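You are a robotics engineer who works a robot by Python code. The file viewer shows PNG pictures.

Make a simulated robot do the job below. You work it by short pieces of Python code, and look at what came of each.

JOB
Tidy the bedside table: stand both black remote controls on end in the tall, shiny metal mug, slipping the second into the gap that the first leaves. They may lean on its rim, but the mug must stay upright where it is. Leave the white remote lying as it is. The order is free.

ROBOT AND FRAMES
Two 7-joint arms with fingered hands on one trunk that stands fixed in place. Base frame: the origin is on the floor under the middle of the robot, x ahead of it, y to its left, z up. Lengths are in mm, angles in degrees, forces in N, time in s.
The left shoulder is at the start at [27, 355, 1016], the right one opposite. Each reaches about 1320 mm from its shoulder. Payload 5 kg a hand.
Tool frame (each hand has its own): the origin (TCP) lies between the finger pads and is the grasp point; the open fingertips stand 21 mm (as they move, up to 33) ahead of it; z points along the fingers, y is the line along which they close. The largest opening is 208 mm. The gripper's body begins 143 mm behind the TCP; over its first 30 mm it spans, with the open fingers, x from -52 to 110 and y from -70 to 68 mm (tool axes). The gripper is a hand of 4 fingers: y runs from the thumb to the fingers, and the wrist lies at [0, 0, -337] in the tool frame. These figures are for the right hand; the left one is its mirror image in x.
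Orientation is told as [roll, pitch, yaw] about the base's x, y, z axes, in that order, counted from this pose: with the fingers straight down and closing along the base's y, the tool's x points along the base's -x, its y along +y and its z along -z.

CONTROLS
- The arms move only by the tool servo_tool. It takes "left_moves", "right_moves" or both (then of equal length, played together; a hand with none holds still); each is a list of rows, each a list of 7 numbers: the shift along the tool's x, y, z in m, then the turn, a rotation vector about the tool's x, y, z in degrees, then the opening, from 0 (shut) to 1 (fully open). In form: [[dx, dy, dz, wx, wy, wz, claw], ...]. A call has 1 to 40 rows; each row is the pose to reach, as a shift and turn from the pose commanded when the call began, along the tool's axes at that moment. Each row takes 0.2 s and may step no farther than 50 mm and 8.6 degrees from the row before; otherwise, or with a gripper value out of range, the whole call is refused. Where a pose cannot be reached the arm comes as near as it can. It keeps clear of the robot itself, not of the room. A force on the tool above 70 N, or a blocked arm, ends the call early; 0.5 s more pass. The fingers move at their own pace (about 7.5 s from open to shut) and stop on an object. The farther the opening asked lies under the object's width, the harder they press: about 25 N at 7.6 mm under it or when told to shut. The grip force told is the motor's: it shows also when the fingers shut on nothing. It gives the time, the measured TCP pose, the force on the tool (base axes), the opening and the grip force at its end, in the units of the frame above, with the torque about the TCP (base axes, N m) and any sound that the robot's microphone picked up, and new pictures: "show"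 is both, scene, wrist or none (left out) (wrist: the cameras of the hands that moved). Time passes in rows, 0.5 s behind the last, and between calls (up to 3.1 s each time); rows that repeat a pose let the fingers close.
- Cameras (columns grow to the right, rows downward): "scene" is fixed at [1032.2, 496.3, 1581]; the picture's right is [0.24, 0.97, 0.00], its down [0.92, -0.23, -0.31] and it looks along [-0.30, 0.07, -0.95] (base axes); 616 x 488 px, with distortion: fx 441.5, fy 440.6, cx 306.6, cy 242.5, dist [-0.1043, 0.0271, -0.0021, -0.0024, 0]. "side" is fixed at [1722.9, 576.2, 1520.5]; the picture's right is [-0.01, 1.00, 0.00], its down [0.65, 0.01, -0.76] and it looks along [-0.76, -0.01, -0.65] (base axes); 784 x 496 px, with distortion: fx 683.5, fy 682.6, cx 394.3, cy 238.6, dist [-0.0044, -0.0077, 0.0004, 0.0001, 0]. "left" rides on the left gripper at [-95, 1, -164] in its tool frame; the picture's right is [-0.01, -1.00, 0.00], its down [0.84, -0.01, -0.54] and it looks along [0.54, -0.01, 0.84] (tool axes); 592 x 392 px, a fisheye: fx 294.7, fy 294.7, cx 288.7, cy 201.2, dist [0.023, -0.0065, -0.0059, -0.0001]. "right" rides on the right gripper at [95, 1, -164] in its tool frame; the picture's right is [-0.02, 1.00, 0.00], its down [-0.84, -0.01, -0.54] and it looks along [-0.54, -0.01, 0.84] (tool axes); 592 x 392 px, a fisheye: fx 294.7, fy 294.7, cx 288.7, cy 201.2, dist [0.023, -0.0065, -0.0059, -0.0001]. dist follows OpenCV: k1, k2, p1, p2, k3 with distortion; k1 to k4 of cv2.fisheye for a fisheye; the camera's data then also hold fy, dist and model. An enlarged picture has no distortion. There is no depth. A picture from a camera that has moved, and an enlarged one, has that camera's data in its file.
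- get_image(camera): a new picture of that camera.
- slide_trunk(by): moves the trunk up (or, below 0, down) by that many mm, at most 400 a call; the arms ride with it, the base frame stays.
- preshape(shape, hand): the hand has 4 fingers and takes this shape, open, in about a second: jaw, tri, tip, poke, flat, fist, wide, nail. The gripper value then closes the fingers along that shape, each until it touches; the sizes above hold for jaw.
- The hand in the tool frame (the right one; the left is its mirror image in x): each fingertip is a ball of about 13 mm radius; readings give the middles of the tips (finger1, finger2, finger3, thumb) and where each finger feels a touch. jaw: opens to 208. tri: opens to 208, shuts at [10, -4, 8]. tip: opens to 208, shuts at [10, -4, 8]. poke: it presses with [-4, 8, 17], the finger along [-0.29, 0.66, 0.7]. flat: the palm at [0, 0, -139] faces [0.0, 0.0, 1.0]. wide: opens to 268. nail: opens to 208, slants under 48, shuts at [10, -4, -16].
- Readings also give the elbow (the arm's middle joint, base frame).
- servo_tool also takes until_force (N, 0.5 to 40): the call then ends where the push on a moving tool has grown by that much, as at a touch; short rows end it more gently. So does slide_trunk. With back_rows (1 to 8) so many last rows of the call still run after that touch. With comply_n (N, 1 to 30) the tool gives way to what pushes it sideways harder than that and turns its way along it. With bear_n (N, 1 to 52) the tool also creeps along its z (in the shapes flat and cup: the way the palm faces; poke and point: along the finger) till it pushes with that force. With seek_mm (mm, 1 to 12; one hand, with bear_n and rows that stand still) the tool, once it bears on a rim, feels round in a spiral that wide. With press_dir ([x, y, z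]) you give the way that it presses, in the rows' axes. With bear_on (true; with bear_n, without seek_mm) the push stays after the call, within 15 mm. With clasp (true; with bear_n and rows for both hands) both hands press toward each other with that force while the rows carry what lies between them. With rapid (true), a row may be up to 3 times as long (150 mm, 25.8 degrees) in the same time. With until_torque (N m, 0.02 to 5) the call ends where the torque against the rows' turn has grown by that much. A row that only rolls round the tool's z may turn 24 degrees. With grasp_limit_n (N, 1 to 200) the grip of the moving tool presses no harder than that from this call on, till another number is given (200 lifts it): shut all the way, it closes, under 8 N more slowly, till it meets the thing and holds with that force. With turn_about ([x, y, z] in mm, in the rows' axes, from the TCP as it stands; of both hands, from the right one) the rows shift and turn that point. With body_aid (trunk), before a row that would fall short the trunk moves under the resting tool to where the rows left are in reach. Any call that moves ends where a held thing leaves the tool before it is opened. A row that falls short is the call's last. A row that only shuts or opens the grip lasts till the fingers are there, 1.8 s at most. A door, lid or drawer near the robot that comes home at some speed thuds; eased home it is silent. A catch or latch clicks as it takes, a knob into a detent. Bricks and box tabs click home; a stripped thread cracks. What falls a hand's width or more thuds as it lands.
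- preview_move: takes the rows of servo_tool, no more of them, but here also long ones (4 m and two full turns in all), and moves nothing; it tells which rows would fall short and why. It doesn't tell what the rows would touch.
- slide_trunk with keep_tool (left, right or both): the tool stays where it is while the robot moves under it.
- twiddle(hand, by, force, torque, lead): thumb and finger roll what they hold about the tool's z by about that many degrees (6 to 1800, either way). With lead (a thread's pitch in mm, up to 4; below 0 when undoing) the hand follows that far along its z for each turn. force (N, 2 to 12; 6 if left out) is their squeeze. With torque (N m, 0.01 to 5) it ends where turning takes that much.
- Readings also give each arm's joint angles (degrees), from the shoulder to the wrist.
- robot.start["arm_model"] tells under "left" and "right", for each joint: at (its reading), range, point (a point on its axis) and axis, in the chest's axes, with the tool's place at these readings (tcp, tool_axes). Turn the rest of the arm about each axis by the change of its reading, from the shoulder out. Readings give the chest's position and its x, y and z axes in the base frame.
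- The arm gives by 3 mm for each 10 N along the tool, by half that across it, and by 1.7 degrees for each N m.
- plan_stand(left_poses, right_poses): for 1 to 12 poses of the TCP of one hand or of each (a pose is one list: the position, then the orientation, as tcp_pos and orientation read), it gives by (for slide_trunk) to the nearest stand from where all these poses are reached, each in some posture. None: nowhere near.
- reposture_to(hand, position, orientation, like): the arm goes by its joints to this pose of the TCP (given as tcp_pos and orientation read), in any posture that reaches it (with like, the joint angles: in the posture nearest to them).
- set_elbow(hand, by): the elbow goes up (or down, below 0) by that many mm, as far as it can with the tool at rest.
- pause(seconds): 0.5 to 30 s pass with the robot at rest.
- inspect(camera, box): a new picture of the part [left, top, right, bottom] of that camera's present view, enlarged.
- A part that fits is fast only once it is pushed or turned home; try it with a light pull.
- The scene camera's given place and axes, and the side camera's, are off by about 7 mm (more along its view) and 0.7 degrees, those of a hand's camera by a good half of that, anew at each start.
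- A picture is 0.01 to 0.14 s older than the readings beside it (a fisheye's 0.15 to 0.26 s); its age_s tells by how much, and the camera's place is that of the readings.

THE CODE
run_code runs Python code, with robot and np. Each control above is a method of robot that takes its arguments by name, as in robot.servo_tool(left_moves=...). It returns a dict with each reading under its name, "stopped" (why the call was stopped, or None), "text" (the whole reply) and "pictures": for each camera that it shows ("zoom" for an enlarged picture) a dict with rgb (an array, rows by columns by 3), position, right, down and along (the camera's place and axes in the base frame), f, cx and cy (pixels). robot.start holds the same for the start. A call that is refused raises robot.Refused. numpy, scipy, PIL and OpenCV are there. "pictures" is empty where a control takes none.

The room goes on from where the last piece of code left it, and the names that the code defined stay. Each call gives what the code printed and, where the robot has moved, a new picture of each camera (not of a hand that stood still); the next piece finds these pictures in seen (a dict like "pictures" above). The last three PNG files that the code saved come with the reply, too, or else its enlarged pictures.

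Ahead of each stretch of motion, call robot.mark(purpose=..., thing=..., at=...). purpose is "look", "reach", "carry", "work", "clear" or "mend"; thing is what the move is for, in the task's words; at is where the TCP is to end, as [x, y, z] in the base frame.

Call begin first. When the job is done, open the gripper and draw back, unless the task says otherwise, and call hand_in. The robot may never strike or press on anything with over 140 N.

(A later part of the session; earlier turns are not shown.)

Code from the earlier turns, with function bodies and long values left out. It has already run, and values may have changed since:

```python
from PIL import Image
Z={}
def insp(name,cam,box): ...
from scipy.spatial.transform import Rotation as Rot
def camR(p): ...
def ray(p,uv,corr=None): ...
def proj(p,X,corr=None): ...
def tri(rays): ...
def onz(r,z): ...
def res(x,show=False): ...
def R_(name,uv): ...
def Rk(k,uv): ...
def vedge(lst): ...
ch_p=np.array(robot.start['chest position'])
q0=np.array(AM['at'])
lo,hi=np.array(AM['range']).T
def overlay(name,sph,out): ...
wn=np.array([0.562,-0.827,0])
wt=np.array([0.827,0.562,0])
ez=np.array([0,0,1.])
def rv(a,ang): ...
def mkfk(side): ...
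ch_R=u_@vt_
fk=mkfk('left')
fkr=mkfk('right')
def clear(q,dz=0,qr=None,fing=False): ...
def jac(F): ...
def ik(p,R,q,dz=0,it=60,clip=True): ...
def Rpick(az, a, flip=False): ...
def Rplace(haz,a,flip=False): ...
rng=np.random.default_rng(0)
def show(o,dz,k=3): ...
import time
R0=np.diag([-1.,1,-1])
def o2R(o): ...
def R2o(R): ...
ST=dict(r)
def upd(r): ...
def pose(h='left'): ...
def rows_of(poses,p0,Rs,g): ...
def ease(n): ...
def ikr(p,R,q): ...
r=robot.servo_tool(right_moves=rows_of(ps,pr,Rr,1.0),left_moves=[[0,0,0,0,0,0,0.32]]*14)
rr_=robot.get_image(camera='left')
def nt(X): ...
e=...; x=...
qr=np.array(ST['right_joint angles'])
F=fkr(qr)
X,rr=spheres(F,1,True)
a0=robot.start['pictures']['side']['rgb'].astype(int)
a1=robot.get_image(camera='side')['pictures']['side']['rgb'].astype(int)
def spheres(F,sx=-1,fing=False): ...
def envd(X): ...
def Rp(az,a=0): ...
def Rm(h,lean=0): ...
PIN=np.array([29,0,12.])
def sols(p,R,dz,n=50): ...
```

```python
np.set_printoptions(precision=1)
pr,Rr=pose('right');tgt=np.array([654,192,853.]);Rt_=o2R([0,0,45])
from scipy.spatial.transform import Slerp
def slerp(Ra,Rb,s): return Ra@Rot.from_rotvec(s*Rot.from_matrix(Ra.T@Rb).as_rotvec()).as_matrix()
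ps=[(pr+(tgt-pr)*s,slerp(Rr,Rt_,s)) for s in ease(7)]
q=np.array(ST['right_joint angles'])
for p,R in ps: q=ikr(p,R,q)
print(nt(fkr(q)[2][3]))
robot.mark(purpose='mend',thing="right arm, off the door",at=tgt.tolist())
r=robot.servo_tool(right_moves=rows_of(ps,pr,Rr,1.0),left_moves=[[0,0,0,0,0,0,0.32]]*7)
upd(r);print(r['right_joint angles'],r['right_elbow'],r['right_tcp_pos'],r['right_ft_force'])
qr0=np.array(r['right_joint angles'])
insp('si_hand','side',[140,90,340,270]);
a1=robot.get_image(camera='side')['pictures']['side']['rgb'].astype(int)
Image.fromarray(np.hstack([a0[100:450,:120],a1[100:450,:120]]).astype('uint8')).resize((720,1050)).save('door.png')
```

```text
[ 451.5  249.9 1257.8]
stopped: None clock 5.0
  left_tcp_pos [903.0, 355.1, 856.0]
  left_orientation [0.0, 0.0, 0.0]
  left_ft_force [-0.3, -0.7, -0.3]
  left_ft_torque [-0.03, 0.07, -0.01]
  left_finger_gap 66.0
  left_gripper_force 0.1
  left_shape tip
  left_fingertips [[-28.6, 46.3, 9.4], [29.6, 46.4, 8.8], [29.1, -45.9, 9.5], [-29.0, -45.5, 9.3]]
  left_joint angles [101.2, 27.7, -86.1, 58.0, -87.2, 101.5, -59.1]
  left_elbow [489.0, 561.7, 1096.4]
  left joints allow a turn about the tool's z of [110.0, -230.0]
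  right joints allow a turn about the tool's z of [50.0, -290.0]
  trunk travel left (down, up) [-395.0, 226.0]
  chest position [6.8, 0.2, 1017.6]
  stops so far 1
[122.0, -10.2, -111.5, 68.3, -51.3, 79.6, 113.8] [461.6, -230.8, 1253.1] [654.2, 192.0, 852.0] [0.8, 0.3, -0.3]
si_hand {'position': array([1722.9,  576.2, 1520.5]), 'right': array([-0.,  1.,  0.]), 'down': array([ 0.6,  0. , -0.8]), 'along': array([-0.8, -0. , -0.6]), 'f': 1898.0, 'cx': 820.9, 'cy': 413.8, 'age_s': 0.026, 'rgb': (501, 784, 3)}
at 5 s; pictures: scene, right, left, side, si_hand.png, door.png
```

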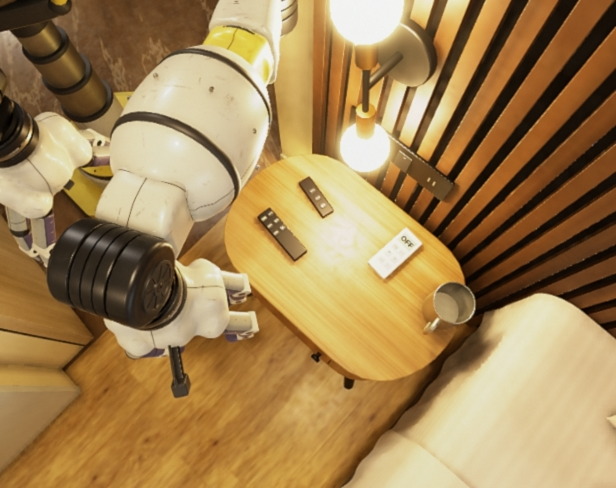

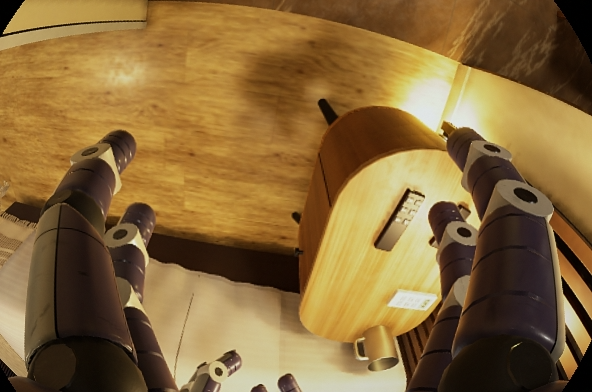

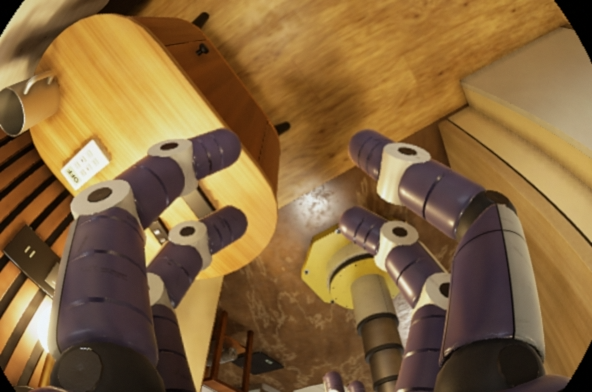

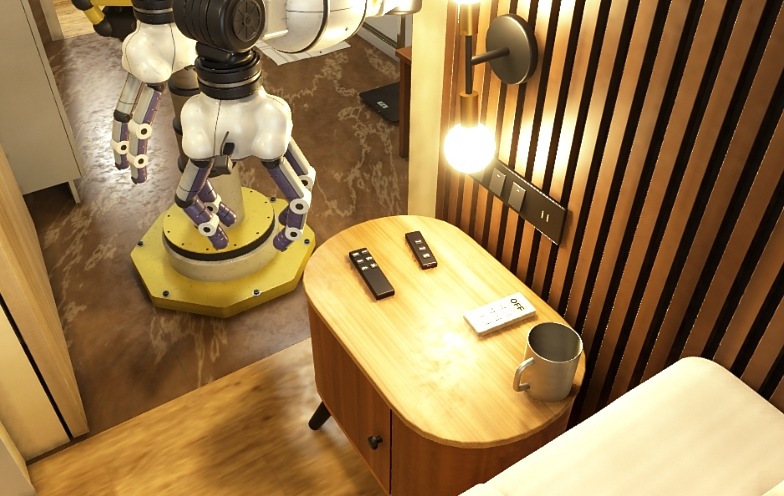

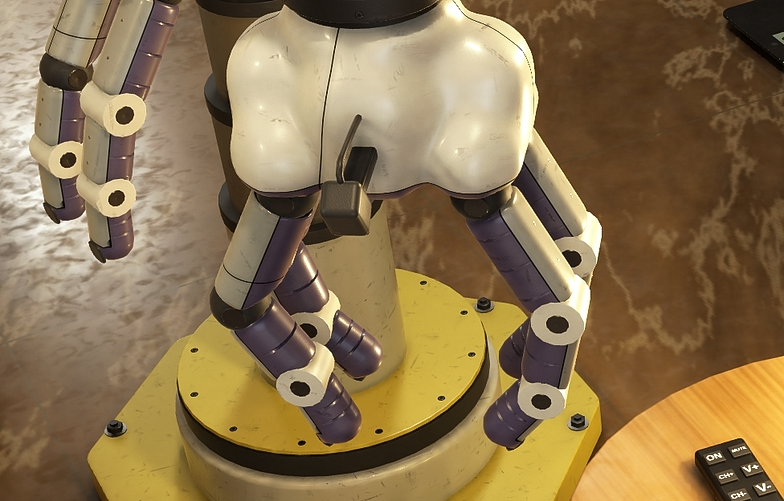

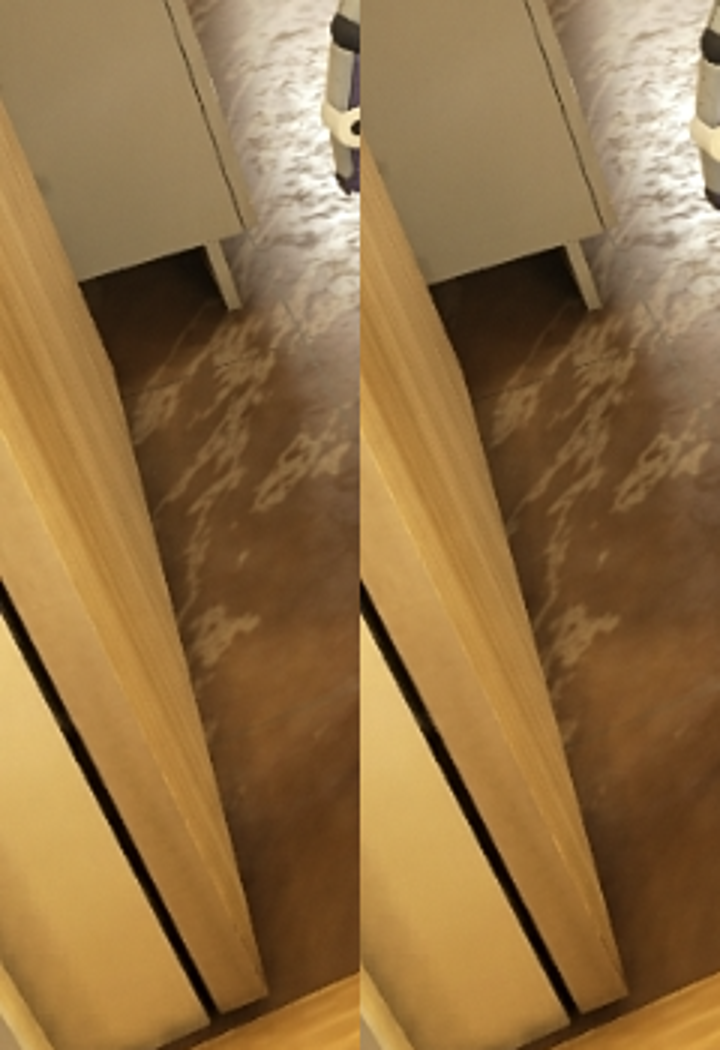

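```python
np.set_printoptions(precision=0)
DZ=190
PIN=np.array([-29,0,9.])
uTV=np.array([np.cos(np.radians(25.8)),np.sin(np.radians(25.8)),0]);cTV=np.array([673,522,557.])
Rg=Rpick(205.8,0);pin=cTV+uTV*59;pin[2]=562;pg=pin-Rg@PIN;print(pg,R2o(Rg))
def ikq3(p,R,q,q3,dz):
    q=np.array(q,float);q[2]=q3;idx=[0,1,3,4,5,6]
    for i in range(60):
        F=fk(q,dz);e=np.r_[(p-F[0])/1000,Rot.from_matrix(R@F[1].T).as_rotvec()]
        if np.linalg.norm(e)<1e-4:break
        J=jac(F)[:,idx];dq=np.degrees(np.linalg.solve(J.T@J+1e-5*np.eye(6),J.T@e));q[idx]+=dq*min(1,15/np.abs(dq).max())
    return q
for q3 in (30,40,50,60):
    for up in (0,60):
        q=ikq3(pg+ez*up,Rg,[44,-13,49,76,-39,-98,-106],q3,DZ);print(up,q,fk(q,DZ)[2][3],clear(q,DZ))
qs=q0.copy();p_,Rs_=pose()
for d in np.linspace(0,DZ,6): qs,_=ik(p_,Rs_,qs,d);print('trunk',qs,fk(qs,d)[2][3],clear(qs,d))
qpre=ikq3(pg+ez*60,Rg,[44,-13,49,76,-39,-98,-106],50,DZ)
def leg(qa,qb,dz,n=12):
    Q=[qa+(qb-qa)*s for s in np.linspace(0,1,n)];T=np.array([fk(q,dz)[0] for q in Q]);c=np.array([clear(q,dz) for q in Q])
    d=T[-1]-T[0];s=np.clip((T-T[0])@d/(d@d+1e-9),0,1);dev=np.linalg.norm(T-T[0]-s[:,None]*d,axis=1).max()
    return dict(L=np.linalg.norm(np.diff(T,axis=0),axis=1).sum(),dev=dev,sink=min(T[0,2],T[-1,2])-T[:,2].min(),c=c.min(0),T=T,call=c)
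l=leg(qs,qpre,DZ);print(l['L'],l['dev'],l['c']);print(l['T'])
```

```text
[752. 560. 571.] [   0.    0. -154.]
0 [  37.   -3.   30.   78.  -20. -107.  -94.] [345. 343. 808.] [175. 158.  55.  71. 343. 167. 558. 145.]
60 [  39.   -4.   30.   82.  -22. -112.  -96.] [362. 338. 822.] [181. 161.  44. 131. 346. 168. 544. 115.]
0 [  41.   -9.   40.   78.  -31. -103. -101.] [369. 297. 832.] [181. 174.  55.  71. 343. 157. 508. 124.]
60 [  43.  -10.   40.   82.  -34. -108. -103.] [385. 288. 849.] [181. 176.  44. 131. 346. 156. 493.  92.]
0 [  46.  -14.   50.   78.  -41.  -99. -107.] [392. 259. 863.] [181. 184.  55.  71. 343. 149. 467. 102.]
60 [  49.  -15.   50.   82.  -44. -103. -110.] [408. 248. 884.] [181. 187.  44. 131. 346. 148. 450.  65.]
0 [  51.  -18.   60.   78.  -49.  -94. -112.] [415. 230. 899.] [181. 192.  55.  71. 343. 144. 435.  76.]
60 [  54.  -19.   60.   82.  -53.  -98. -114.] [430. 219. 924.] [181. 195.  44. 131. 346. 142. 418.  38.]
trunk [101.  28. -86.  58. -87. 102. -59.] [ 488.  559. 1097.] [ 51.  72.  63. 359. 402. 243. 403. 126.]
trunk [ 99.  29. -87.  60. -88.  99. -58.] [ 488.  566. 1117.] [ 46.  69.  57. 359. 402. 245. 403. 122.]
trunk [ 97.  29. -87.  61. -89.  97. -58.] [ 488.  572. 1136.] [ 42.  66.  53. 359. 402. 247. 403. 115.]
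trunk [ 95.  30. -88.  62. -89.  94. -58.] [ 487.  575. 1156.] [ 39.  65.  51. 359. 402. 247. 403. 112.]
trunk [ 92.  30. -88.  63. -90.  92. -57.] [ 487.  577. 1176.] [ 38.  64.  49. 359. 402. 248. 403. 111.]
trunk [ 90.  30. -89.  63. -91.  90. -57.] [ 487.  577. 1196.] [ 37.  64.  50. 359. 402. 248. 403. 114.]
2452.2856718842413 770.3910940719334 [ 37.  64.  44. 131. 284. 148. 132.  -8.]
[[ 903.  355.  856.]
 [ 969.  148.  938.]
 [1006.   -5. 1094.]
 [1026.  -62. 1288.]
 [1044.  -10. 1467.]
 [1067.  137. 1576.]
 [1091.  334. 1579.]
 [1099.  527. 1467.]
 [1075.  663. 1265.]
 [1005.  712. 1022.]
 [ 893.  670.  795.]
 [ 752.  560.  631.]]
at 5 s; pictures: none, as the robot has not moved
```

```python
from scipy.optimize import minimize
_Xr={}
def clearF(F,dz):
    X,r=spheres(F); d=(envd(X)-r).min(1)
    if dz not in _Xr:_Xr[dz]=spheres(fkr(qr0,dz),1,True)
    Xr,rr=_Xr[dz]
    return np.r_[d,(np.linalg.norm(X[:,None]-Xr[None],axis=2)-r[:,None]-rr[None]).min()]
def clear(q,dz=0): return clearF(fk(q,dz),dz)
def leg(qa,qb,dz,n=10):
    Fs=[fk(qa+(qb-qa)*s,dz) for s in np.linspace(0,1,n)];T=np.array([F[0] for F in Fs]);c=np.array([clearF(F,dz) for F in Fs])
    d=T[-1]-T[0];s=np.clip((T-T[0])@d/(d@d+1e-9),0,1);dev=np.linalg.norm(T-T[0]-s[:,None]*d,axis=1).max()
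    A=sum(np.degrees(np.arccos(np.clip((np.trace(a[1].T@b[1])-1)/2,-1,1))) for a,b in zip(Fs,Fs[1:]))
    return dict(L=np.linalg.norm(np.diff(T,axis=0),axis=1).sum(),dev=dev,sink=min(T[0,2],T[-1,2])-T[:,2].min(),c=c.min(0),T=T,call=c,A=A)
qpre=ikq3(pg+ez*70,Rg,[44,-13,49,76,-39,-98,-106],45,DZ)
def cost(x):
    Q=[qs]+list(x.reshape(-1,7))+[qpre];J=0
    for a,b in zip(Q,Q[1:]):
        l=leg(a,b,DZ,9)
        J+=l['L']+1.5*l['A']+0.7*np.linalg.norm(b-a)+0.1*max(0,l['dev']-130)**2+0.2*max(0,l['sink']-5)**2+0.2*(np.maximum(0,np.array([50,60,50,60,60,80,80,65])-l['call'][1:-1])**2).sum()+0.2*(np.maximum(0,640-l['T'][:,2])**2).sum()
    return J
t0=time.time();best=[]
for x0 in ([30,0,10,95,-60,0,-80],[45,5,0,70,-100,10,-60]):
    s=minimize(cost,np.array(x0,float),method='L-BFGS-B',bounds=list(zip(lo+8,hi-8)),options=dict(maxiter=40,eps=0.05))
    best.append(s);print(s.fun,s.x,time.time()-t0)
    for a,b in((qs,s.x),(s.x,qpre)):
        l=leg(a,b,DZ);print({k:np.round(l[k]) for k in('L','A','dev','sink','c')});print(l['T'].T)
```

```text
2334.2945671911434 [ 63.  18. -48.  10. -20.  49. -79.] 4.481188535690308
{'L': np.float64(491.0), 'A': np.float64(125.0), 'dev': np.float64(175.0), 'sink': np.float64(0.0), 'c': array([ 37.,  64.,  20., 165., 136., 220., 293., 114.])}
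[[ 903.  921.  944.  973. 1008. 1047. 1087. 1123. 1150. 1163.]
 [ 355.  303.  258.  225.  208.  210.  232.  273.  330.  398.]
 [ 856.  849.  851.  860.  871.  880.  880.  866.  834.  782.]]
{'L': np.float64(841.0), 'A': np.float64(147.0), 'dev': np.float64(153.0), 'sink': np.float64(0.0), 'c': array([103., 102.,  20., 141., 136., 152., 282.,  48.])}
[[1163. 1221. 1258. 1272. 1258. 1212. 1135. 1027.  895.  752.]
 [ 398.  364.  361.  389.  440.  502.  558.  593.  595.  560.]
 [ 782.  816.  853.  880.  888.  868.  822.  758.  692.  641.]]
3016.857600803016 [ 67.  21. -45.  22. -77.   3. -61.] 10.011714696884155
{'L': np.float64(635.0), 'A': np.float64(117.0), 'dev': np.float64(201.0), 'sink': np.float64(0.0), 'c': array([ 37.,  64.,  30., 246., 129., 228., 284., 114.])}
[[ 903.  963. 1024. 1084. 1141. 1191. 1233. 1262. 1274. 1267.]
 [ 355.  314.  286.  275.  284.  312.  360.  425.  503.  589.]
 [ 856.  859.  871.  889.  908.  923.  930.  924.  903.  866.]]
{'L': np.float64(878.0), 'A': np.float64(158.0), 'dev': np.float64(172.0), 'sink': np.float64(0.0), 'c': array([ 82.,  92.,  30., 141., 129., 152., 413.,  45.])}
[[1267. 1282. 1270. 1236. 1184. 1117. 1037.  948.  851.  752.]
 [ 589.  551.  555.  588.  631.  666.  680.  666.  623.  560.]
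 [ 866.  949. 1008. 1031. 1012.  956.  875.  785.  703.  641.]]
at 5 s; pictures: none, as the robot has not moved
```

```python
t0=time.time();best=[]
for x0 in ([55,30,-45,70,-70,50,-60, 20,0,10,105,-60,-30,-80],[60,20,-40,60,-100,60,-40, 25,0,10,100,-80,-20,-60],[40,25,-30,90,-60,20,-80, 25,-5,25,100,-40,-50,-100]):
    s=minimize(cost,np.array(x0,float),method='L-BFGS-B',bounds=list(zip(lo+8,hi-8))*2,options=dict(maxiter=60,eps=0.05))
    best.append(s);print(s.fun,s.x,time.time()-t0)
    Q=[qs]+list(s.x.reshape(-1,7))+[qpre]
    for a,b in zip(Q,Q[1:]):
        l=leg(a,b,DZ);print({k:np.round(l[k]).tolist() for k in('L','A','dev','sink','c')});print(l['T'].T)
```

```text
1726.6000914445863 [ 56.  17. -26.  24. -64.  60. -73.  25.  -8.  -9.  71. -64. -61. -81.] 25.370630741119385
{'L': 342.0, 'A': 98.0, 'dev': 119.0, 'sink': 0.0, 'c': [37.0, 64.0, 34.0, 159.0, 190.0, 220.0, 297.0, 114.0]}
[[ 903.  924.  946.  968.  990. 1013. 1035. 1055. 1069. 1076.]
 [ 355.  309.  270.  241.  222.  215.  219.  233.  257.  288.]
 [ 856.  853.  853.  853.  852.  847.  836.  814.  782.  736.]]
{'L': 403.0, 'A': 105.0, 'dev': 99.0, 'sink': 0.0, 'c': [73.0, 94.0, 34.0, 98.0, 190.0, 143.0, 271.0, 157.0]}
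[[1076. 1117. 1148. 1166. 1171. 1160. 1133. 1089. 1027.  949.]
 [ 288.  262.  248.  247.  259.  282.  312.  347.  382.  410.]
 [ 736.  727.  725.  724.  723.  718.  707.  690.  667.  639.]]
{'L': 329.0, 'A': 83.0, 'dev': 87.0, 'sink': 0.0, 'c': [181.0, 181.0, 43.0, 72.0, 296.0, 143.0, 329.0, 64.0]}
[[949. 935. 915. 890. 864. 838. 812. 789. 769. 752.]
 [410. 470. 519. 557. 583. 597. 600. 595. 581. 560.]
 [639. 651. 657. 658. 655. 650. 645. 641. 639. 641.]]
1681.8232146005328 [ 61.  21. -45.  29. -70.  45. -86.  35.  -5. -20.  45. -84. -70. -75.] 39.98711323738098
{'L': 354.0, 'A': 76.0, 'dev': 103.0, 'sink': 0.0, 'c': [37.0, 64.0, 37.0, 180.0, 182.0, 227.0, 299.0, 114.0]}
[[ 903.  930.  957.  985. 1013. 1042. 1069. 1093. 1113. 1125.]
 [ 355.  318.  288.  265.  251.  247.  253.  270.  296.  331.]
 [ 856.  844.  835.  827.  820.  810.  795.  775.  746.  707.]]
{'L': 356.0, 'A': 104.0, 'dev': 78.0, 'sink': 0.0, 'c': [66.0, 84.0, 37.0, 83.0, 175.0, 152.0, 286.0, 149.0]}
[[1125. 1161. 1186. 1199. 1198. 1183. 1152. 1105. 1043.  966.]
 [ 331.  314.  306.  307.  318.  336.  360.  385.  408.  426.]
 [ 707.  700.  697.  696.  694.  690.  683.  672.  658.  642.]]
{'L': 313.0, 'A': 105.0, 'dev': 77.0, 'sink': 0.0, 'c': [181.0, 177.0, 43.0, 59.0, 295.0, 152.0, 308.0, 60.0]}
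[[966. 950. 927. 901. 872. 844. 818. 794. 772. 752.]
 [426. 476. 518. 550. 572. 584. 587. 583. 573. 560.]
 [642. 660. 668. 669. 664. 657. 650. 644. 641. 641.]]
1750.827849696888 [  63.   16.  -37.   10.  -51.   57.  -75.   32.    6.   -7.   61.  -21.  -25. -101.] 56.971879720687866
{'L': 373.0, 'A': 104.0, 'dev': 125.0, 'sink': 0.0, 'c': [37.0, 64.0, 37.0, 149.0, 160.0, 218.0, 306.0, 114.0]}
[[ 903.  929.  955.  983. 1012. 1041. 1067. 1090. 1106. 1111.]
 [ 355.  314.  281.  256.  242.  239.  248.  268.  296.  330.]
 [ 856.  854.  855.  857.  857.  852.  839.  814.  776.  723.]]
{'L': 280.0, 'A': 73.0, 'dev': 78.0, 'sink': 0.0, 'c': [106.0, 108.0, 37.0, 62.0, 160.0, 183.0, 316.0, 116.0]}
[[1111. 1141. 1164. 1179. 1187. 1186. 1177. 1159. 1132. 1096.]
 [ 330.  312.  305.  309.  321.  341.  366.  393.  420.  445.]
 [ 723.  729.  736.  739.  738.  731.  717.  696.  670.  639.]]
{'L': 475.0, 'A': 91.0, 'dev': 129.0, 'sink': 0.0, 'c': [144.0, 124.0, 43.0, 62.0, 176.0, 152.0, 410.0, 74.0]}
[[1096. 1092. 1075. 1048. 1011.  966.  916.  862.  807.  752.]
 [ 445.  493.  537.  574.  603.  620.  624.  615.  594.  560.]
 [ 639.  662.  676.  682.  681.  675.  665.  654.  645.  641.]]
at 5 s; pictures: none, as the robot has not moved
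```

```python
t0=time.time();best=[]
for x0 in ([10,3,0,95,-140,10,-50, 10,0,10,90,-40,-15,-90],[35,8,-15,60,-135,55,-50, 15,0,5,85,-70,-15,-80]):
    s=minimize(cost,np.array(x0,float),method='L-BFGS-B',bounds=list(zip(lo+8,hi-8))*2,options=dict(maxiter=70,eps=0.05))
    best.append(s);print(s.fun,s.x,time.time()-t0)
    Q=[qs]+list(s.x.reshape(-1,7))+[qpre]
    for a,b in zip(Q,Q[1:]):
        l=leg(a,b,DZ);print({k:np.round(l[k]).tolist() for k in('L','A','dev','sink','c')});print(l['T'].T)
```

```text
1662.2044010351706 [  56.   10.  -94.   18.  -85.  -39.  -25.   41.    1.   -2.   59.  -13.  -52. -114.] 24.299395322799683
{'L': 460.0, 'A': 110.0, 'dev': 94.0, 'sink': 6.0, 'c': [37.0, 64.0, 50.0, 30.0, 179.0, 196.0, 250.0, 101.0]}
[[ 903.  965. 1024. 1077. 1123. 1159. 1181. 1189. 1179. 1152.]
 [ 355.  316.  286.  267.  261.  266.  281.  302.  328.  354.]
 [ 856.  798.  750.  711.  681.  660.  646.  640.  640.  645.]]
{'L': 118.0, 'A': 91.0, 'dev': 17.0, 'sink': 3.0, 'c': [165.0, 131.0, 166.0, 30.0, 187.0, 177.0, 325.0, 111.0]}
[[1152. 1152. 1150. 1146. 1140. 1133. 1124. 1114. 1104. 1093.]
 [ 354.  345.  344.  348.  356.  365.  374.  386.  401.  422.]
 [ 645.  654.  658.  659.  656.  650.  645.  640.  639.  642.]]
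{'L': 407.0, 'A': 72.0, 'dev': 74.0, 'sink': 0.0, 'c': [177.0, 149.0, 43.0, 141.0, 188.0, 152.0, 384.0, 66.0]}
[[1093. 1077. 1054. 1025.  991.  950.  905.  857.  805.  752.]
 [ 422.  451.  481.  508.  532.  551.  564.  571.  569.  560.]
 [ 642.  659.  670.  676.  677.  674.  667.  659.  650.  641.]]
1701.1574823061173 [ 58.  20. -37.  28. -71.  50. -69.  28.  -4. -20.  59. -76. -72. -76.] 49.13162136077881
{'L': 352.0, 'A': 88.0, 'dev': 109.0, 'sink': 0.0, 'c': [37.0, 64.0, 38.0, 167.0, 175.0, 224.0, 297.0, 114.0]}
[[ 903.  928.  954.  980. 1006. 1033. 1057. 1079. 1096. 1105.]
 [ 355.  315.  281.  256.  241.  235.  241.  257.  282.  314.]
 [ 856.  847.  840.  835.  829.  819.  804.  781.  748.  705.]]
{'L': 386.0, 'A': 105.0, 'dev': 82.0, 'sink': 0.0, 'c': [66.0, 87.0, 38.0, 83.0, 175.0, 150.0, 294.0, 164.0]}
[[1105. 1142. 1167. 1180. 1178. 1161. 1127. 1076. 1009.  926.]
 [ 314.  293.  282.  282.  292.  312.  338.  367.  395.  417.]
 [ 705.  696.  692.  691.  691.  689.  683.  673.  658.  640.]]
{'L': 303.0, 'A': 97.0, 'dev': 81.0, 'sink': 0.0, 'c': [181.0, 178.0, 43.0, 58.0, 309.0, 150.0, 296.0, 61.0]}
[[926. 915. 897. 875. 851. 827. 805. 785. 767. 752.]
 [417. 473. 519. 554. 578. 592. 595. 590. 578. 560.]
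 [640. 657. 666. 668. 665. 659. 652. 646. 642. 641.]]
at 5 s; pictures: none, as the robot has not moved
```

```python
def cost(x):
    Q=[qs]+list(x.reshape(-1,7))+[qpre];J=0
    for a,b in zip(Q,Q[1:]):
        l=leg(a,b,DZ,9)
        J+=l['L']+1.5*l['A']+0.5*np.linalg.norm(b-a)+0.1*max(0,l['dev']-135)**2+0.2*max(0,l['sink']-5)**2+0.2*(np.maximum(0,np.array([50,60,50,80,80,80,80,65])-l['call'][1:-1])**2).sum()+0.2*(np.maximum(0,640-l['T'][:,2])**2).sum()
    return J
t0=time.time();best=[]
for x0 in ([50,5,-50,30,-50,-45,-70],[45,10,-30,50,-30,-20,-100],[56,10,-94,18,-85,-39,-25,41,1,-2,59,-13,-52,-114]):
    n=len(x0)//7
    s=minimize(cost,np.array(x0,float),method='L-BFGS-B',bounds=list(zip(lo+np.array([8,8,8,22,8,8,8]),hi-8))*n,options=dict(maxiter=70,eps=0.05))
    best.append(s);print(s.fun,s.x,time.time()-t0)
    Q=[qs]+list(s.x.reshape(-1,7))+[qpre]
    for a,b in zip(Q,Q[1:]):
        l=leg(a,b,DZ);print({k:np.round(l[k]).tolist() for k in('L','A','dev','sink','c')});print(l['T'].T)
for h in (245,255):
  for q3 in (30,45,60):
    R=Rpick(h,-80);q=ikq3(np.array([955,873,688])-R@PIN,R,[48,-4,40,53,-105,-43,-11],q3,DZ);print(h,q,fk(q,DZ)[2][3],clear(q,DZ))
```

```text
2881.619685309426 [ 66.  21. -50.  24. -97. -15. -69.] 3.316736936569214
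{'L': 644.0, 'A': 112.0, 'dev': 197.0, 'sink': 2.0, 'c': [37.0, 64.0, 30.0, 280.0, 165.0, 229.0, 286.0, 114.0]}
[[ 903.  976. 1048. 1115. 1175. 1225. 1261. 1280. 1281. 1262.]
 [ 355.  322.  302.  300.  316.  351.  403.  469.  544.  622.]
 [ 856.  854.  863.  879.  900.  919.  933.  940.  937.  924.]]
{'L': 881.0, 'A': 175.0, 'dev': 174.0, 'sink': 0.0, 'c': [78.0, 88.0, 30.0, 141.0, 165.0, 152.0, 438.0, 43.0]}
[[1262. 1259. 1233. 1189. 1133. 1067.  995.  917.  835.  752.]
 [ 622.  581.  586.  621.  664.  695.  701.  678.  628.  560.]
 [ 924. 1005. 1060. 1075. 1045.  977.  887.  791.  706.  641.]]
2622.997076512032 [ 65.  22. -48.  24. -30.  30. -80.] 7.993443250656128
{'L': 559.0, 'A': 122.0, 'dev': 193.0, 'sink': 2.0, 'c': [37.0, 64.0, 23.0, 265.0, 167.0, 230.0, 276.0, 114.0]}
[[ 903.  930.  962.  999. 1042. 1087. 1133. 1175. 1208. 1227.]
 [ 355.  298.  250.  216.  201.  207.  234.  282.  347.  424.]
 [ 856.  854.  863.  881.  903.  923.  935.  933.  913.  871.]]
{'L': 865.0, 'A': 151.0, 'dev': 165.0, 'sink': 0.0, 'c': [73.0, 86.0, 23.0, 141.0, 167.0, 152.0, 316.0, 45.0]}
[[1227. 1264. 1280. 1273. 1243. 1187. 1107. 1003.  882.  752.]
 [ 424.  407.  421.  461.  516.  571.  613.  628.  610.  560.]
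 [ 871.  926.  971.  992.  983.  941.  873.  789.  706.  641.]]
1597.7226263650339 [  56.   12.  -92.   24.  -83.  -41.  -25.   39.    0.   -2.   61.  -11.  -50. -113.] 24.220058917999268
{'L': 456.0, 'A': 113.0, 'dev': 92.0, 'sink': 3.0, 'c': [37.0, 64.0, 50.0, 41.0, 201.0, 199.0, 234.0, 105.0]}
[[ 903.  963. 1020. 1072. 1118. 1153. 1176. 1183. 1174. 1147.]
 [ 355.  310.  274.  249.  236.  236.  247.  267.  294.  324.]
 [ 856.  800.  754.  719.  693.  674.  662.  657.  656.  659.]]
{'L': 118.0, 'A': 89.0, 'dev': 13.0, 'sink': 0.0, 'c': [155.0, 125.0, 172.0, 41.0, 202.0, 174.0, 303.0, 114.0]}
[[1147. 1148. 1147. 1144. 1138. 1131. 1122. 1113. 1103. 1091.]
 [ 324.  317.  318.  323.  329.  337.  346.  357.  372.  394.]
 [ 659.  668.  671.  670.  664.  657.  649.  643.  640.  640.]]
{'L': 423.0, 'A': 73.0, 'dev': 81.0, 'sink': 0.0, 'c': [181.0, 152.0, 43.0, 136.0, 199.0, 152.0, 365.0, 66.0]}
[[1091. 1077. 1055. 1027.  992.  952.  907.  857.  805.  752.]
 [ 394.  430.  464.  496.  524.  546.  562.  570.  569.  560.]
 [ 640.  656.  667.  673.  674.  671.  665.  657.  649.  641.]]
245 [ 42.   2.  30.  49. -96. -41.  -6.] [381. 391. 840.] [ 85. 136.  72.  79.  77. 184. 579. 179.]
245 [  46.   -3.   45.   49. -113.  -35.   -3.] [402. 353. 860.] [ 85. 155.  88.  79.  77. 176. 539. 132.]
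245 [  51.   -7.   60.   49. -134.  -29.    4.] [426. 324. 889.] [ 85. 155.  99.  79.  77. 171. 508.  85.]
255 [  51.    4.   30.   31. -106.  -55.    7.] [435. 412. 905.] [102. 130.  79.  79.  61. 196. 574. 116.]
255 [  54.    1.   45.   31. -122.  -51.    9.] [445. 392. 916.] [102. 141.  91.  79.  61. 192. 555.  89.]
255 [  57.   -1.   60.   31. -140.  -48.   13.] [457. 377. 933.] [102. 147. 100.  79.  61. 189. 542.  65.]
at 5 s; pictures: none, as the robot has not moved
```

```python
np.set_printoptions(precision=1)
V=best[2].x.reshape(2,7).copy();V[0,0]+=1.5;V[1,0]+=1.0
robot.mark(purpose='reach',thing='large black remote control',at=pg.round().tolist())
r=robot.slide_trunk(by=DZ,keep_tool='left');upd(r);print(r['right_elbow'],r['right_tcp_pos'],r['chest axes'])
```

```text
stopped: None clock 8.4
  left_tcp_pos [902.5, 355.1, 854.8]
  left_orientation [0.0, 0.0, 0.0]
  left_ft_force [0.1, -0.1, -0.2]
  left_ft_torque [0.03, 0.01, 0.02]
  left_finger_gap 66.0
  left_gripper_force 0.1
  left_shape tip
  left_fingertips [[-28.6, 46.3, 9.4], [29.6, 46.4, 8.8], [29.1, -45.9, 9.5], [-29.0, -45.5, 9.3]]
  left_joint angles [88.6, 29.1, -89.1, 60.8, -91.2, 89.6, -58.3]
  left_elbow [480.7, 570.0, 1194.7]
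  trunk travel left (down, up) [-585.0, 36.0]
  chest position [0.0, 0.1, 1205.9]
  stops so far 1
[470.9, -237.0, 1417.1] [653.3, 191.5, 1042.4] [[1.0, 0.0, -0.0006], [0.0, 1.0, -0.0001], [0.0006, 0.0001, 1.0]]
at 8 s; pictures: scene, right, side
```

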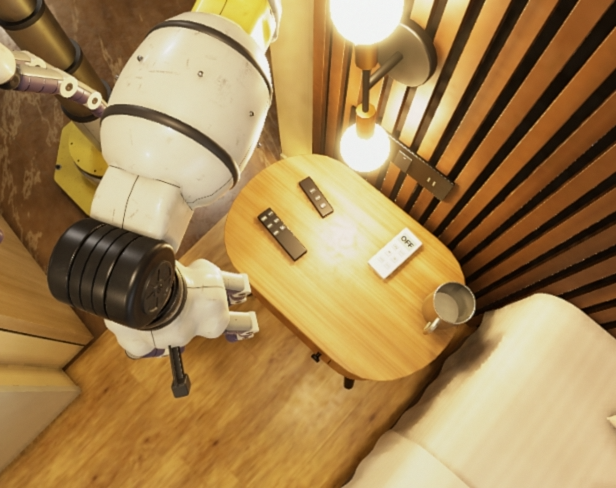

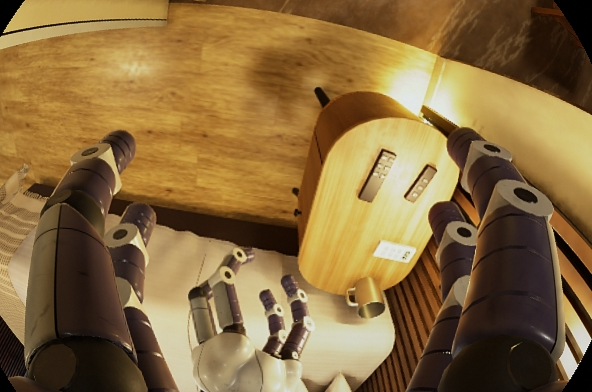

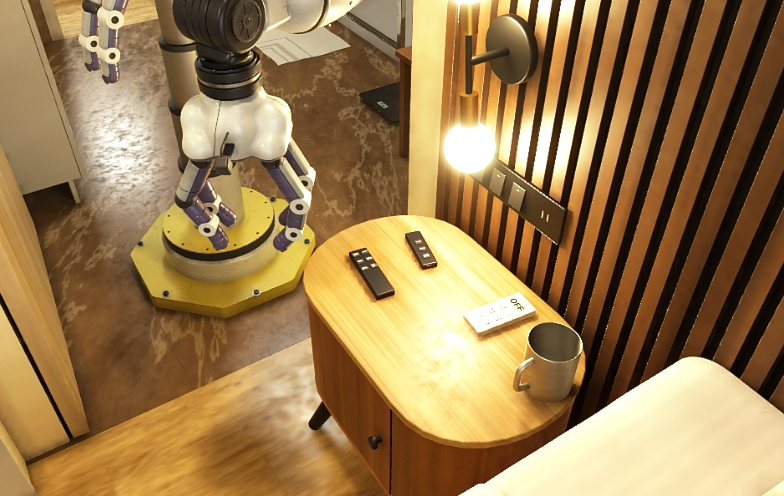

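```python
def sync():
    global ch_p,ch_R,qr0
    ch_p=np.array(ST['chest position']);u_,_,vt_=np.linalg.svd(np.array(ST['chest axes']).T);ch_R=u_@vt_
    qr0=np.array(ST['right_joint angles']);_Xr.clear()
    return np.array(ST['left_joint angles'])
qs=sync();DZ=0
print(fk(qs)[0],ST['left_tcp_pos'],qr0)
V[:,0]-=1.57
qpre=ikq3(pg+ez*70,Rg,[44,-13,49,76,-39,-98,-106],45,0)
Q=[qs,V[0],V[1],qpre]
for a,b in zip(Q,Q[1:]):
    l=leg(a,b,0,16);F=fk(b);print(b,F[0],R2o(F[1]));print({k:np.round(l[k]).tolist() for k in('L','A','dev','sink','c')})
Z['r2']=robot.inspect(camera='right',box=[330,130,460,330])['pictures']['zoom']
```

```text
[902.9 355.4 853.3] [902.5, 355.1, 854.8] [ 116.3   -9.2 -106.1   67.3  -57.8   83.2  115.6]
[ 55.8  11.7 -92.2  24.  -83.  -41.1 -25.4] [1154.8  323.8  687.7] [-96.2 -14.2  85.4]
{'L': 447.0, 'A': 114.0, 'dev': 89.0, 'sink': 9.0, 'c': [43.0, 64.0, 56.0, 60.0, 195.0, 198.0, 234.0, 100.0]}
[  38.8    0.4   -2.1   60.6  -10.9  -50.  -112.8] [1094.2  394.3  657.4] [-37.4  37.  139. ]
{'L': 122.0, 'A': 89.0, 'dev': 12.0, 'sink': 0.0, 'c': [156.0, 125.0, 169.0, 60.0, 201.0, 172.0, 299.0, 102.0]}
[  45.5  -12.8   45.    81.   -39.8 -106.5 -106.6] [752.2 560.3 641. ] [   0.     0.  -154.2]
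{'L': 425.0, 'A': 73.0, 'dev': 81.0, 'sink': 0.0, 'c': [181.0, 151.0, 43.0, 141.0, 205.0, 150.0, 364.0, 62.0]}
at 8 s; pictures: 042_zoom.png
```

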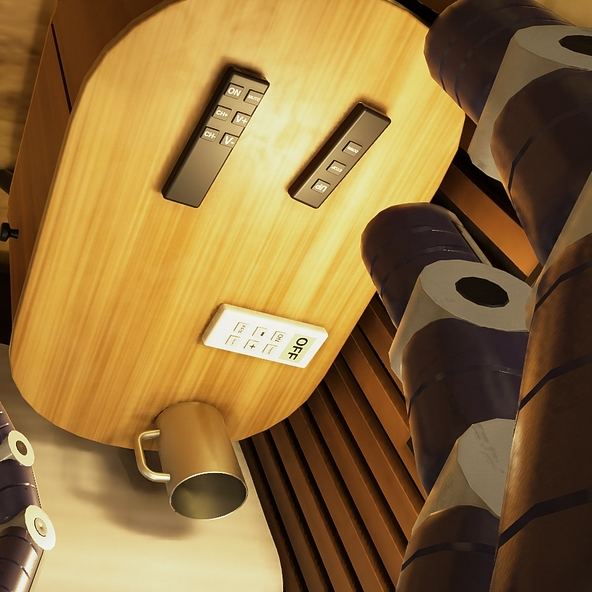

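```python
def repo(q):
    F=fk(q);r=robot.reposture_to(hand='left',position=F[0].tolist(),orientation=R2o(F[1]).tolist(),like=[float(v) for v in q]);upd(r);qq=sync();print('dq',qq-q,'clear',clear(qq));return r,np.abs(qq-q).max()
r,e=repo(V[0])
if r['stopped'] is None and e<12:
    r,e=repo(V[1])
```

```text
Traceback (most recent call last):
  File "code24", line 4, in <module>
    r,e=repo(V[0])
        ~~~~^^^^^^
  File "code24", line 3, in repo
    F=fk(q);r=robot.reposture_to(hand='left',position=F[0].tolist(),orientation=R2o(F[1]).tolist(),like=[float(v) for v in q]);upd(r);qq=sync();print('dq',qq-q,'clear',clear(qq));return r,np.abs(qq-q).max()
              ~~~~~~~~~~~~~~~~~~^^^^^^^^^^^^^^^^^^^^^^^^^^^^^^^^^^^^^^^^^^^^^^^^^^^^^^^^^^^^^^^^^^^^^^^^^^^^^^^^^^^^^^^^^^^^^^
Refused: it found no way there; nothing moved
at 8 s; pictures: scene, side
```

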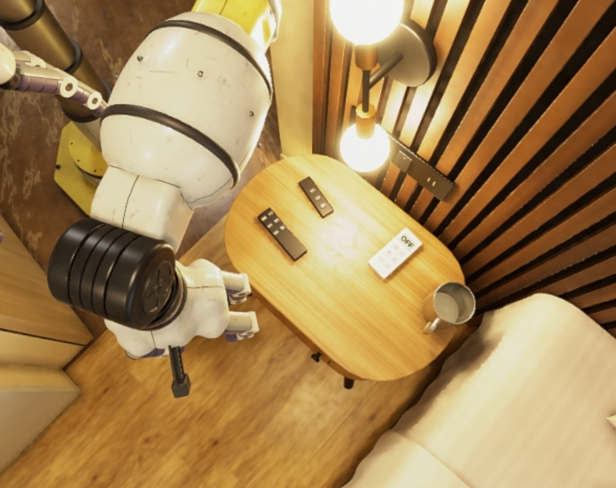

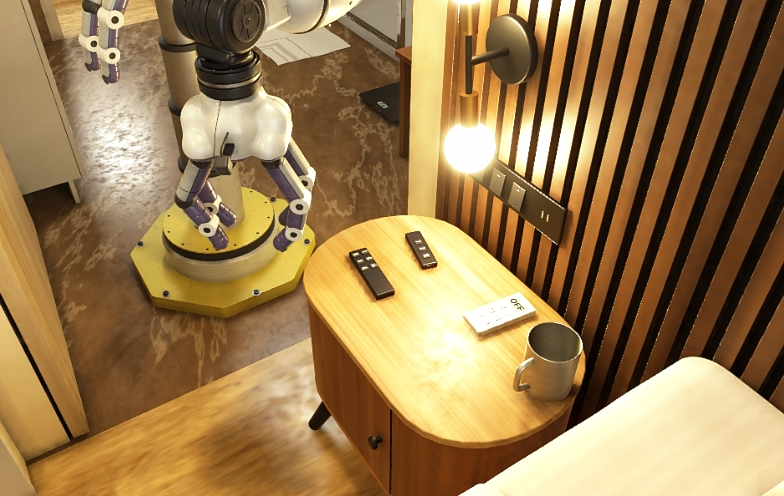

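```python
p_,Rs_=pose()
for q in (V[0],V[1],qpre):
    F=fk(q)
    print(robot.preview_move(left_moves=rows_of([(F[0],F[1])],p_,Rs_,0.32))['text'])
    print(robot.plan_stand(left_poses=[F[0].tolist()+R2o(F[1]).tolist()])['text'])
l=leg(qs,V[0],0,30)
ps=[fk(qs+(V[0]-qs)*s)[:2] for s in np.linspace(0,1,21)[1:]]
print(robot.preview_move(left_moves=rows_of(ps,p_,Rs_,0.32))['text'])
```

```text
every row is in reach
left fingertips at the last pose, as now bent (base frame): [[1172.0, 362.0, 652.0], [1168.0, 305.0, 638.0], [1156.0, 284.0, 726.0], [1160.0, 340.0, 741.0]]
by: -400.0
every row is in reach
left fingertips at the last pose, as now bent (base frame): [[1073.0, 372.0, 612.0], [1108.0, 342.0, 647.0], [1130.0, 419.0, 692.0], [1095.0, 449.0, 657.0]]
by: -400.0
left hand would fall short: row 1 (row 1: joint 7 at its end (1 is at the shoulder); short by 86.0 mm and 40.0 degrees; another posture of the arm reaches the last pose; with body_aid the robot looks for a place from which the rows are in reach)
left fingertips at the last pose, as now bent (base frame): [[747.0, 506.0, 632.0], [799.0, 531.0, 632.0], [759.0, 614.0, 632.0], [707.0, 589.0, 632.0]]
by: 0.0
every row is in reach
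left fingertips at the last pose, as now bent (base frame): [[1172.0, 362.0, 652.0], [1168.0, 305.0, 638.0], [1156.0, 284.0, 726.0], [1160.0, 340.0, 741.0]]
at 8 s; pictures: scene, side
```

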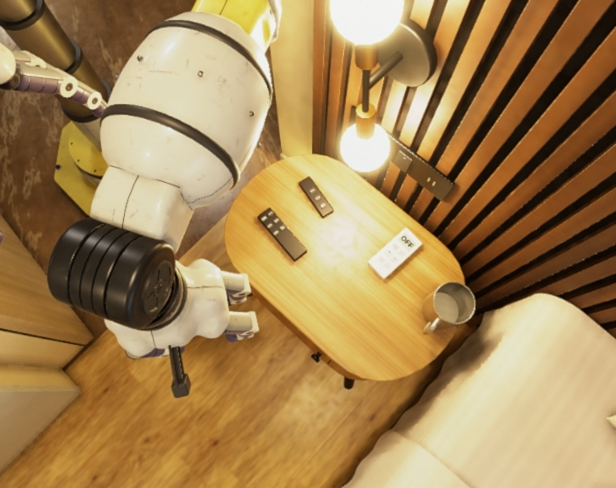

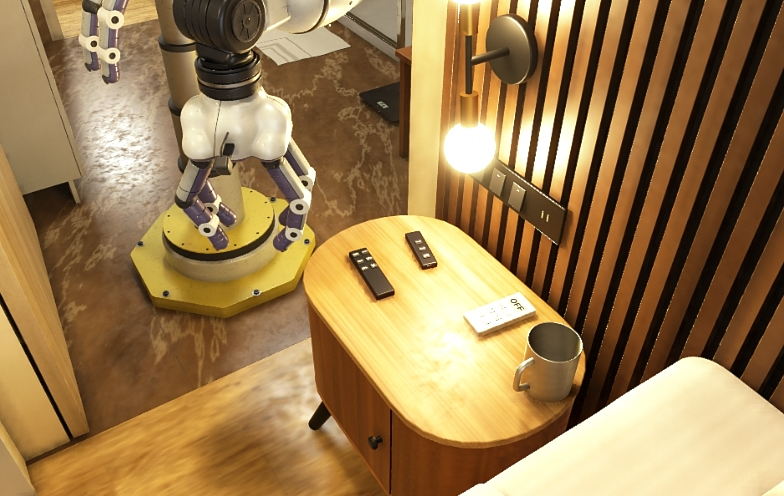

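```python
for q in (V[0],V[1],qs+(V[0]-qs)*0.3,qs+(V[0]-qs)*0.6,(V[1]+qpre)/2,np.array([20,0,10,95,-40,-20,-90.])):
    F=fk(q)
    o2=Rot.from_matrix(F[1]@R0.T).as_euler('XYZ',degrees=True)
    print(q,F[0],R2o(F[1]),robot.plan_stand(left_poses=[F[0].tolist()+R2o(F[1]).tolist()])['text'],o2,robot.plan_stand(left_poses=[F[0].tolist()+o2.tolist()])['text'])
R=Rpick(250,-80);print(robot.plan_stand(left_poses=[(np.array([955,873,688])-R@PIN).tolist()+R2o(R).tolist()])['text'])
```

```text
[ 55.8  11.7 -92.2  24.  -83.  -41.1 -25.4] [1154.8  323.8  687.7] [-96.2 -14.2  85.4] by: -400.0 [-134.9  -81.4  -58.9] by: None
[  38.8    0.4   -2.1   60.6  -10.9  -50.  -112.8] [1094.2  394.3  657.4] [-37.4  37.  139. ] by: -400.0 [ 12.8 -49.4 157.9] by: None
[ 78.8  23.9 -90.   49.8 -88.7  50.4 -48.4] [1059.2  257.2  733.8] [-25.  -17.1  21.8] by: -200.0 [-18.7 -23.9  14. ] by: -200.0
[ 68.9  18.7 -90.9  38.7 -86.3  11.2 -38.5] [1167.4  241.   684.2] [-55.7 -22.8  51.4] by: -500.0 [-33.6 -51.4  22.7] by: -500.0
[  42.2   -6.2   21.5   70.8  -25.3  -78.2 -109.7] [973.1 536.6 680.2] [-16.7  26.4 175.7] by: -300.0 [  16.5  -26.5 -176.5] by: None
[ 20.   0.  10.  95. -40. -20. -90.] [971.6 572.9 949.2] [-104.7   56.2  100.5] by: 0.0 [ 110.2  -65.9 -104.3] by: 0.0
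by: -500.0
at 8 s; pictures: scene, side
```

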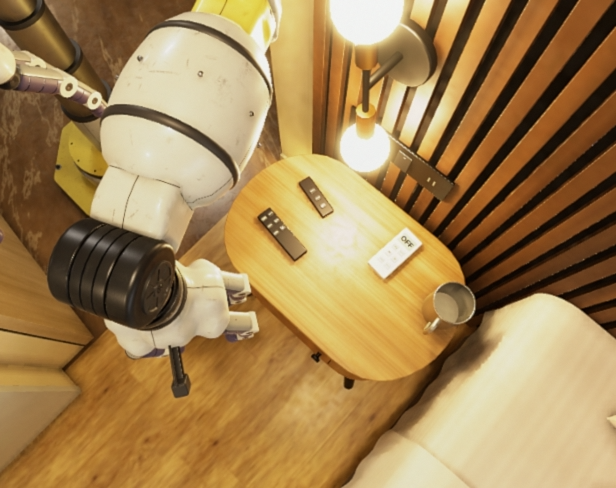

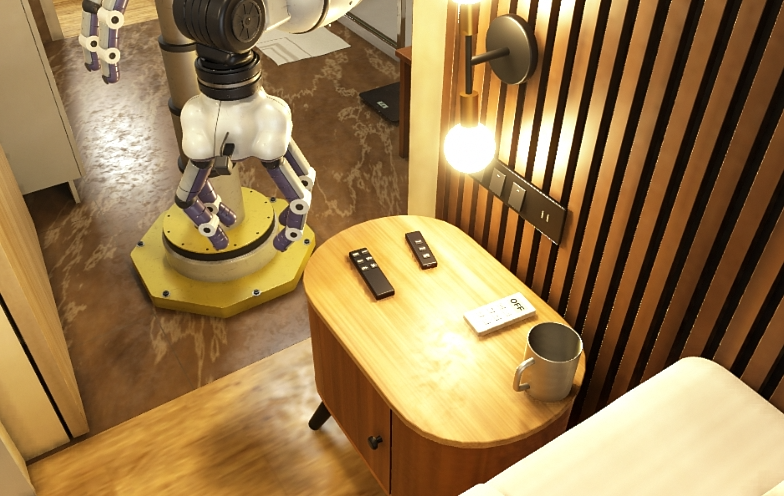

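```python
def sim(ps,q,lam=1e-3,sub=2):
    q=np.array(q,float);out=[];F=fk(q);pp,RR=F[0],F[1];err=0
    for p,R in ps:
        for k in range(1,sub+1):
            pt=pp+(p-pp)*k/sub;Rt=slerp(RR,R,k/sub)
            for it in range(4):
                F=fk(q);e=np.r_[(pt-F[0])/1000,Rot.from_matrix(Rt@F[1].T).as_rotvec()];J=jac(F)
                q=q+np.degrees(J.T@np.linalg.solve(J@J.T+lam*np.eye(6),e))
        pp,RR=p,R;out.append(q.copy())
    return np.array(out)
np.set_printoptions(precision=0)
def jpath(Q,n): return [fk(a+(b-a)*s)[:2] for a,b in zip(Q,Q[1:]) for s in np.linspace(0,1,n+1)[1:]]
ps=jpath([qs,V[0],V[1],qpre],16)
for lam in (1e-4,1e-3,1e-2):
    S=sim(ps,qs,lam);print(lam)
    for q in S[3::4]: print(q,fk(q)[2][3],clear(q))
```

```text
0.0001
[ 78.  25. -83.  52. -94.  60. -50.] [ 489.  534. 1108.] [ 70.  81.  80. 264. 298. 234. 290. 111.]
[ 68.  20. -78.  42. -98.  29. -42.] [ 478.  496. 1027.] [ 99.  96. 115. 264. 232. 222. 239. 101.]
[ 61.  16. -79.  33. -96.  -5. -33.] [460. 459. 967.] [128. 110. 142. 189. 199. 210. 249. 114.]
[ 53.  11. -76.  24. -99. -38. -25.] [428. 421. 905.] [158. 124. 173.  60. 201. 196. 328. 133.]
[ 48.   7. -56.  33. -77. -39. -49.] [413. 389. 882.] [174. 139. 237. 114. 240. 186. 307. 146.]
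[ 46.   4. -40.  42. -52. -44. -72.] [404. 370. 869.] [183. 147. 254. 154. 252. 179. 299. 145.]
[ 44.   5. -30.  51. -26. -49. -88.] [397. 384. 862.] [164. 140. 246. 177. 231. 183. 314. 113.]
[ 41.  11. -21.  61.  -2. -51. -98.] [376. 436. 848.] [108. 113. 173. 149. 207. 195. 364. 109.]
[ 41.  12. -16.  66.  -1. -67. -93.] [377. 455. 854.] [ 88. 103. 136. 170. 206. 201. 435.  98.]
[ 40.  14. -10.  71.   1. -83. -88.] [367. 474. 850.] [ 69.  93.  94. 148. 220. 205. 516. 108.]
[ 37.  15.  -2.  76.   4. -99. -81.] [347. 486. 835.] [ 62.  79.  55. 142. 263. 207. 595. 133.]
[  33.   14.    7.   81.    8. -115.  -74.] [319. 480. 810.] [ 79.  71.  33. 141. 347. 203. 655. 163.]
0.001
[ 78.  25. -83.  52. -94.  60. -50.] [ 489.  534. 1108.] [ 70.  81.  80. 264. 298. 234. 290. 111.]
[ 68.  20. -78.  42. -98.  29. -42.] [ 478.  496. 1027.] [ 99.  96. 115. 264. 232. 222. 239. 101.]
[ 59.  16. -74.  34. -99.  -3. -36.] [455. 460. 959.] [128. 109. 143. 189. 200. 210. 249. 120.]
[  52.   11.  -73.   24. -101.  -37.  -25.] [426. 420. 903.] [156. 125. 174.  60. 201. 196. 328. 137.]
[ 47.   7. -53.  33. -79. -38. -50.] [411. 385. 878.] [175. 140. 241. 112. 240. 184. 307. 150.]
[ 45.   3. -37.  42. -54. -42. -73.] [400. 362. 865.] [188. 151. 262. 152. 252. 177. 299. 147.]
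[ 43.   4. -26.  51. -28. -48. -90.] [394. 372. 858.] [174. 145. 257. 177. 231. 179. 314. 114.]
[  40.    9.  -17.   61.   -4.  -51. -101.] [373. 421. 842.] [122. 120. 179. 149. 207. 191. 364. 108.]
[ 41.  10. -12.  66.  -4. -67. -96.] [376. 438. 848.] [104. 112. 144. 170. 206. 196. 435.  95.]
[ 40.  12.  -6.  71.  -2. -83. -91.] [368. 455. 845.] [ 88. 103. 103. 148. 220. 200. 516. 103.]
[ 37.  12.   2.  76.   0. -99. -85.] [350. 464. 831.] [ 82.  94.  64. 142. 263. 201. 595. 126.]
[  33.   11.   11.   81.    3. -116.  -77.] [324. 457. 808.] [ 97.  90.  42. 141. 347. 197. 645. 155.]
0.01
[ 78.  25. -83.  52. -94.  60. -50.] [ 489.  534. 1108.] [ 70.  81.  80. 264. 298. 234. 290. 111.]
[ 68.  20. -78.  42. -98.  29. -42.] [ 478.  496. 1027.] [ 99.  96. 114. 264. 233. 222. 239. 101.]
[ 59.  16. -72.  34. -99.  -3. -37.] [453. 460. 955.] [127. 109. 144. 189. 201. 210. 250. 122.]
[  51.   12.  -71.   25. -103.  -36.  -26.] [423. 424. 900.] [150. 122. 173.  61. 202. 197. 328. 144.]
[ 47.   6. -51.  32. -82. -38. -49.] [411. 380. 877.] [179. 143. 244. 111. 239. 183. 307. 148.]
[ 44.   2. -34.  42. -56. -42. -73.] [398. 357. 862.] [193. 153. 267. 151. 252. 175. 299. 149.]
[ 43.   3. -23.  51. -30. -47. -92.] [391. 365. 855.] [180. 149. 263. 177. 231. 177. 314. 115.]
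[  40.    7.  -15.   61.   -5.  -51. -103.] [372. 412. 840.] [131. 125. 184. 149. 207. 188. 364. 107.]
[ 40.   9. -10.  66.  -5. -67. -98.] [375. 427. 846.] [115. 117. 149. 170. 206. 193. 435.  93.]
[ 40.  10.  -3.  71.  -4. -83. -92.] [368. 443. 842.] [100. 109. 108. 148. 220. 196. 516. 100.]
[ 37.  10.   4.  76.  -2. -99. -86.] [352. 451. 829.] [ 94. 104.  70. 142. 263. 197. 595. 122.]
[  34.    9.   13.   81.    0. -116.  -80.] [328. 443. 808.] [109. 101.  43. 141. 347. 193. 639. 150.]
at 8 s; pictures: none, as the robot has not moved
```

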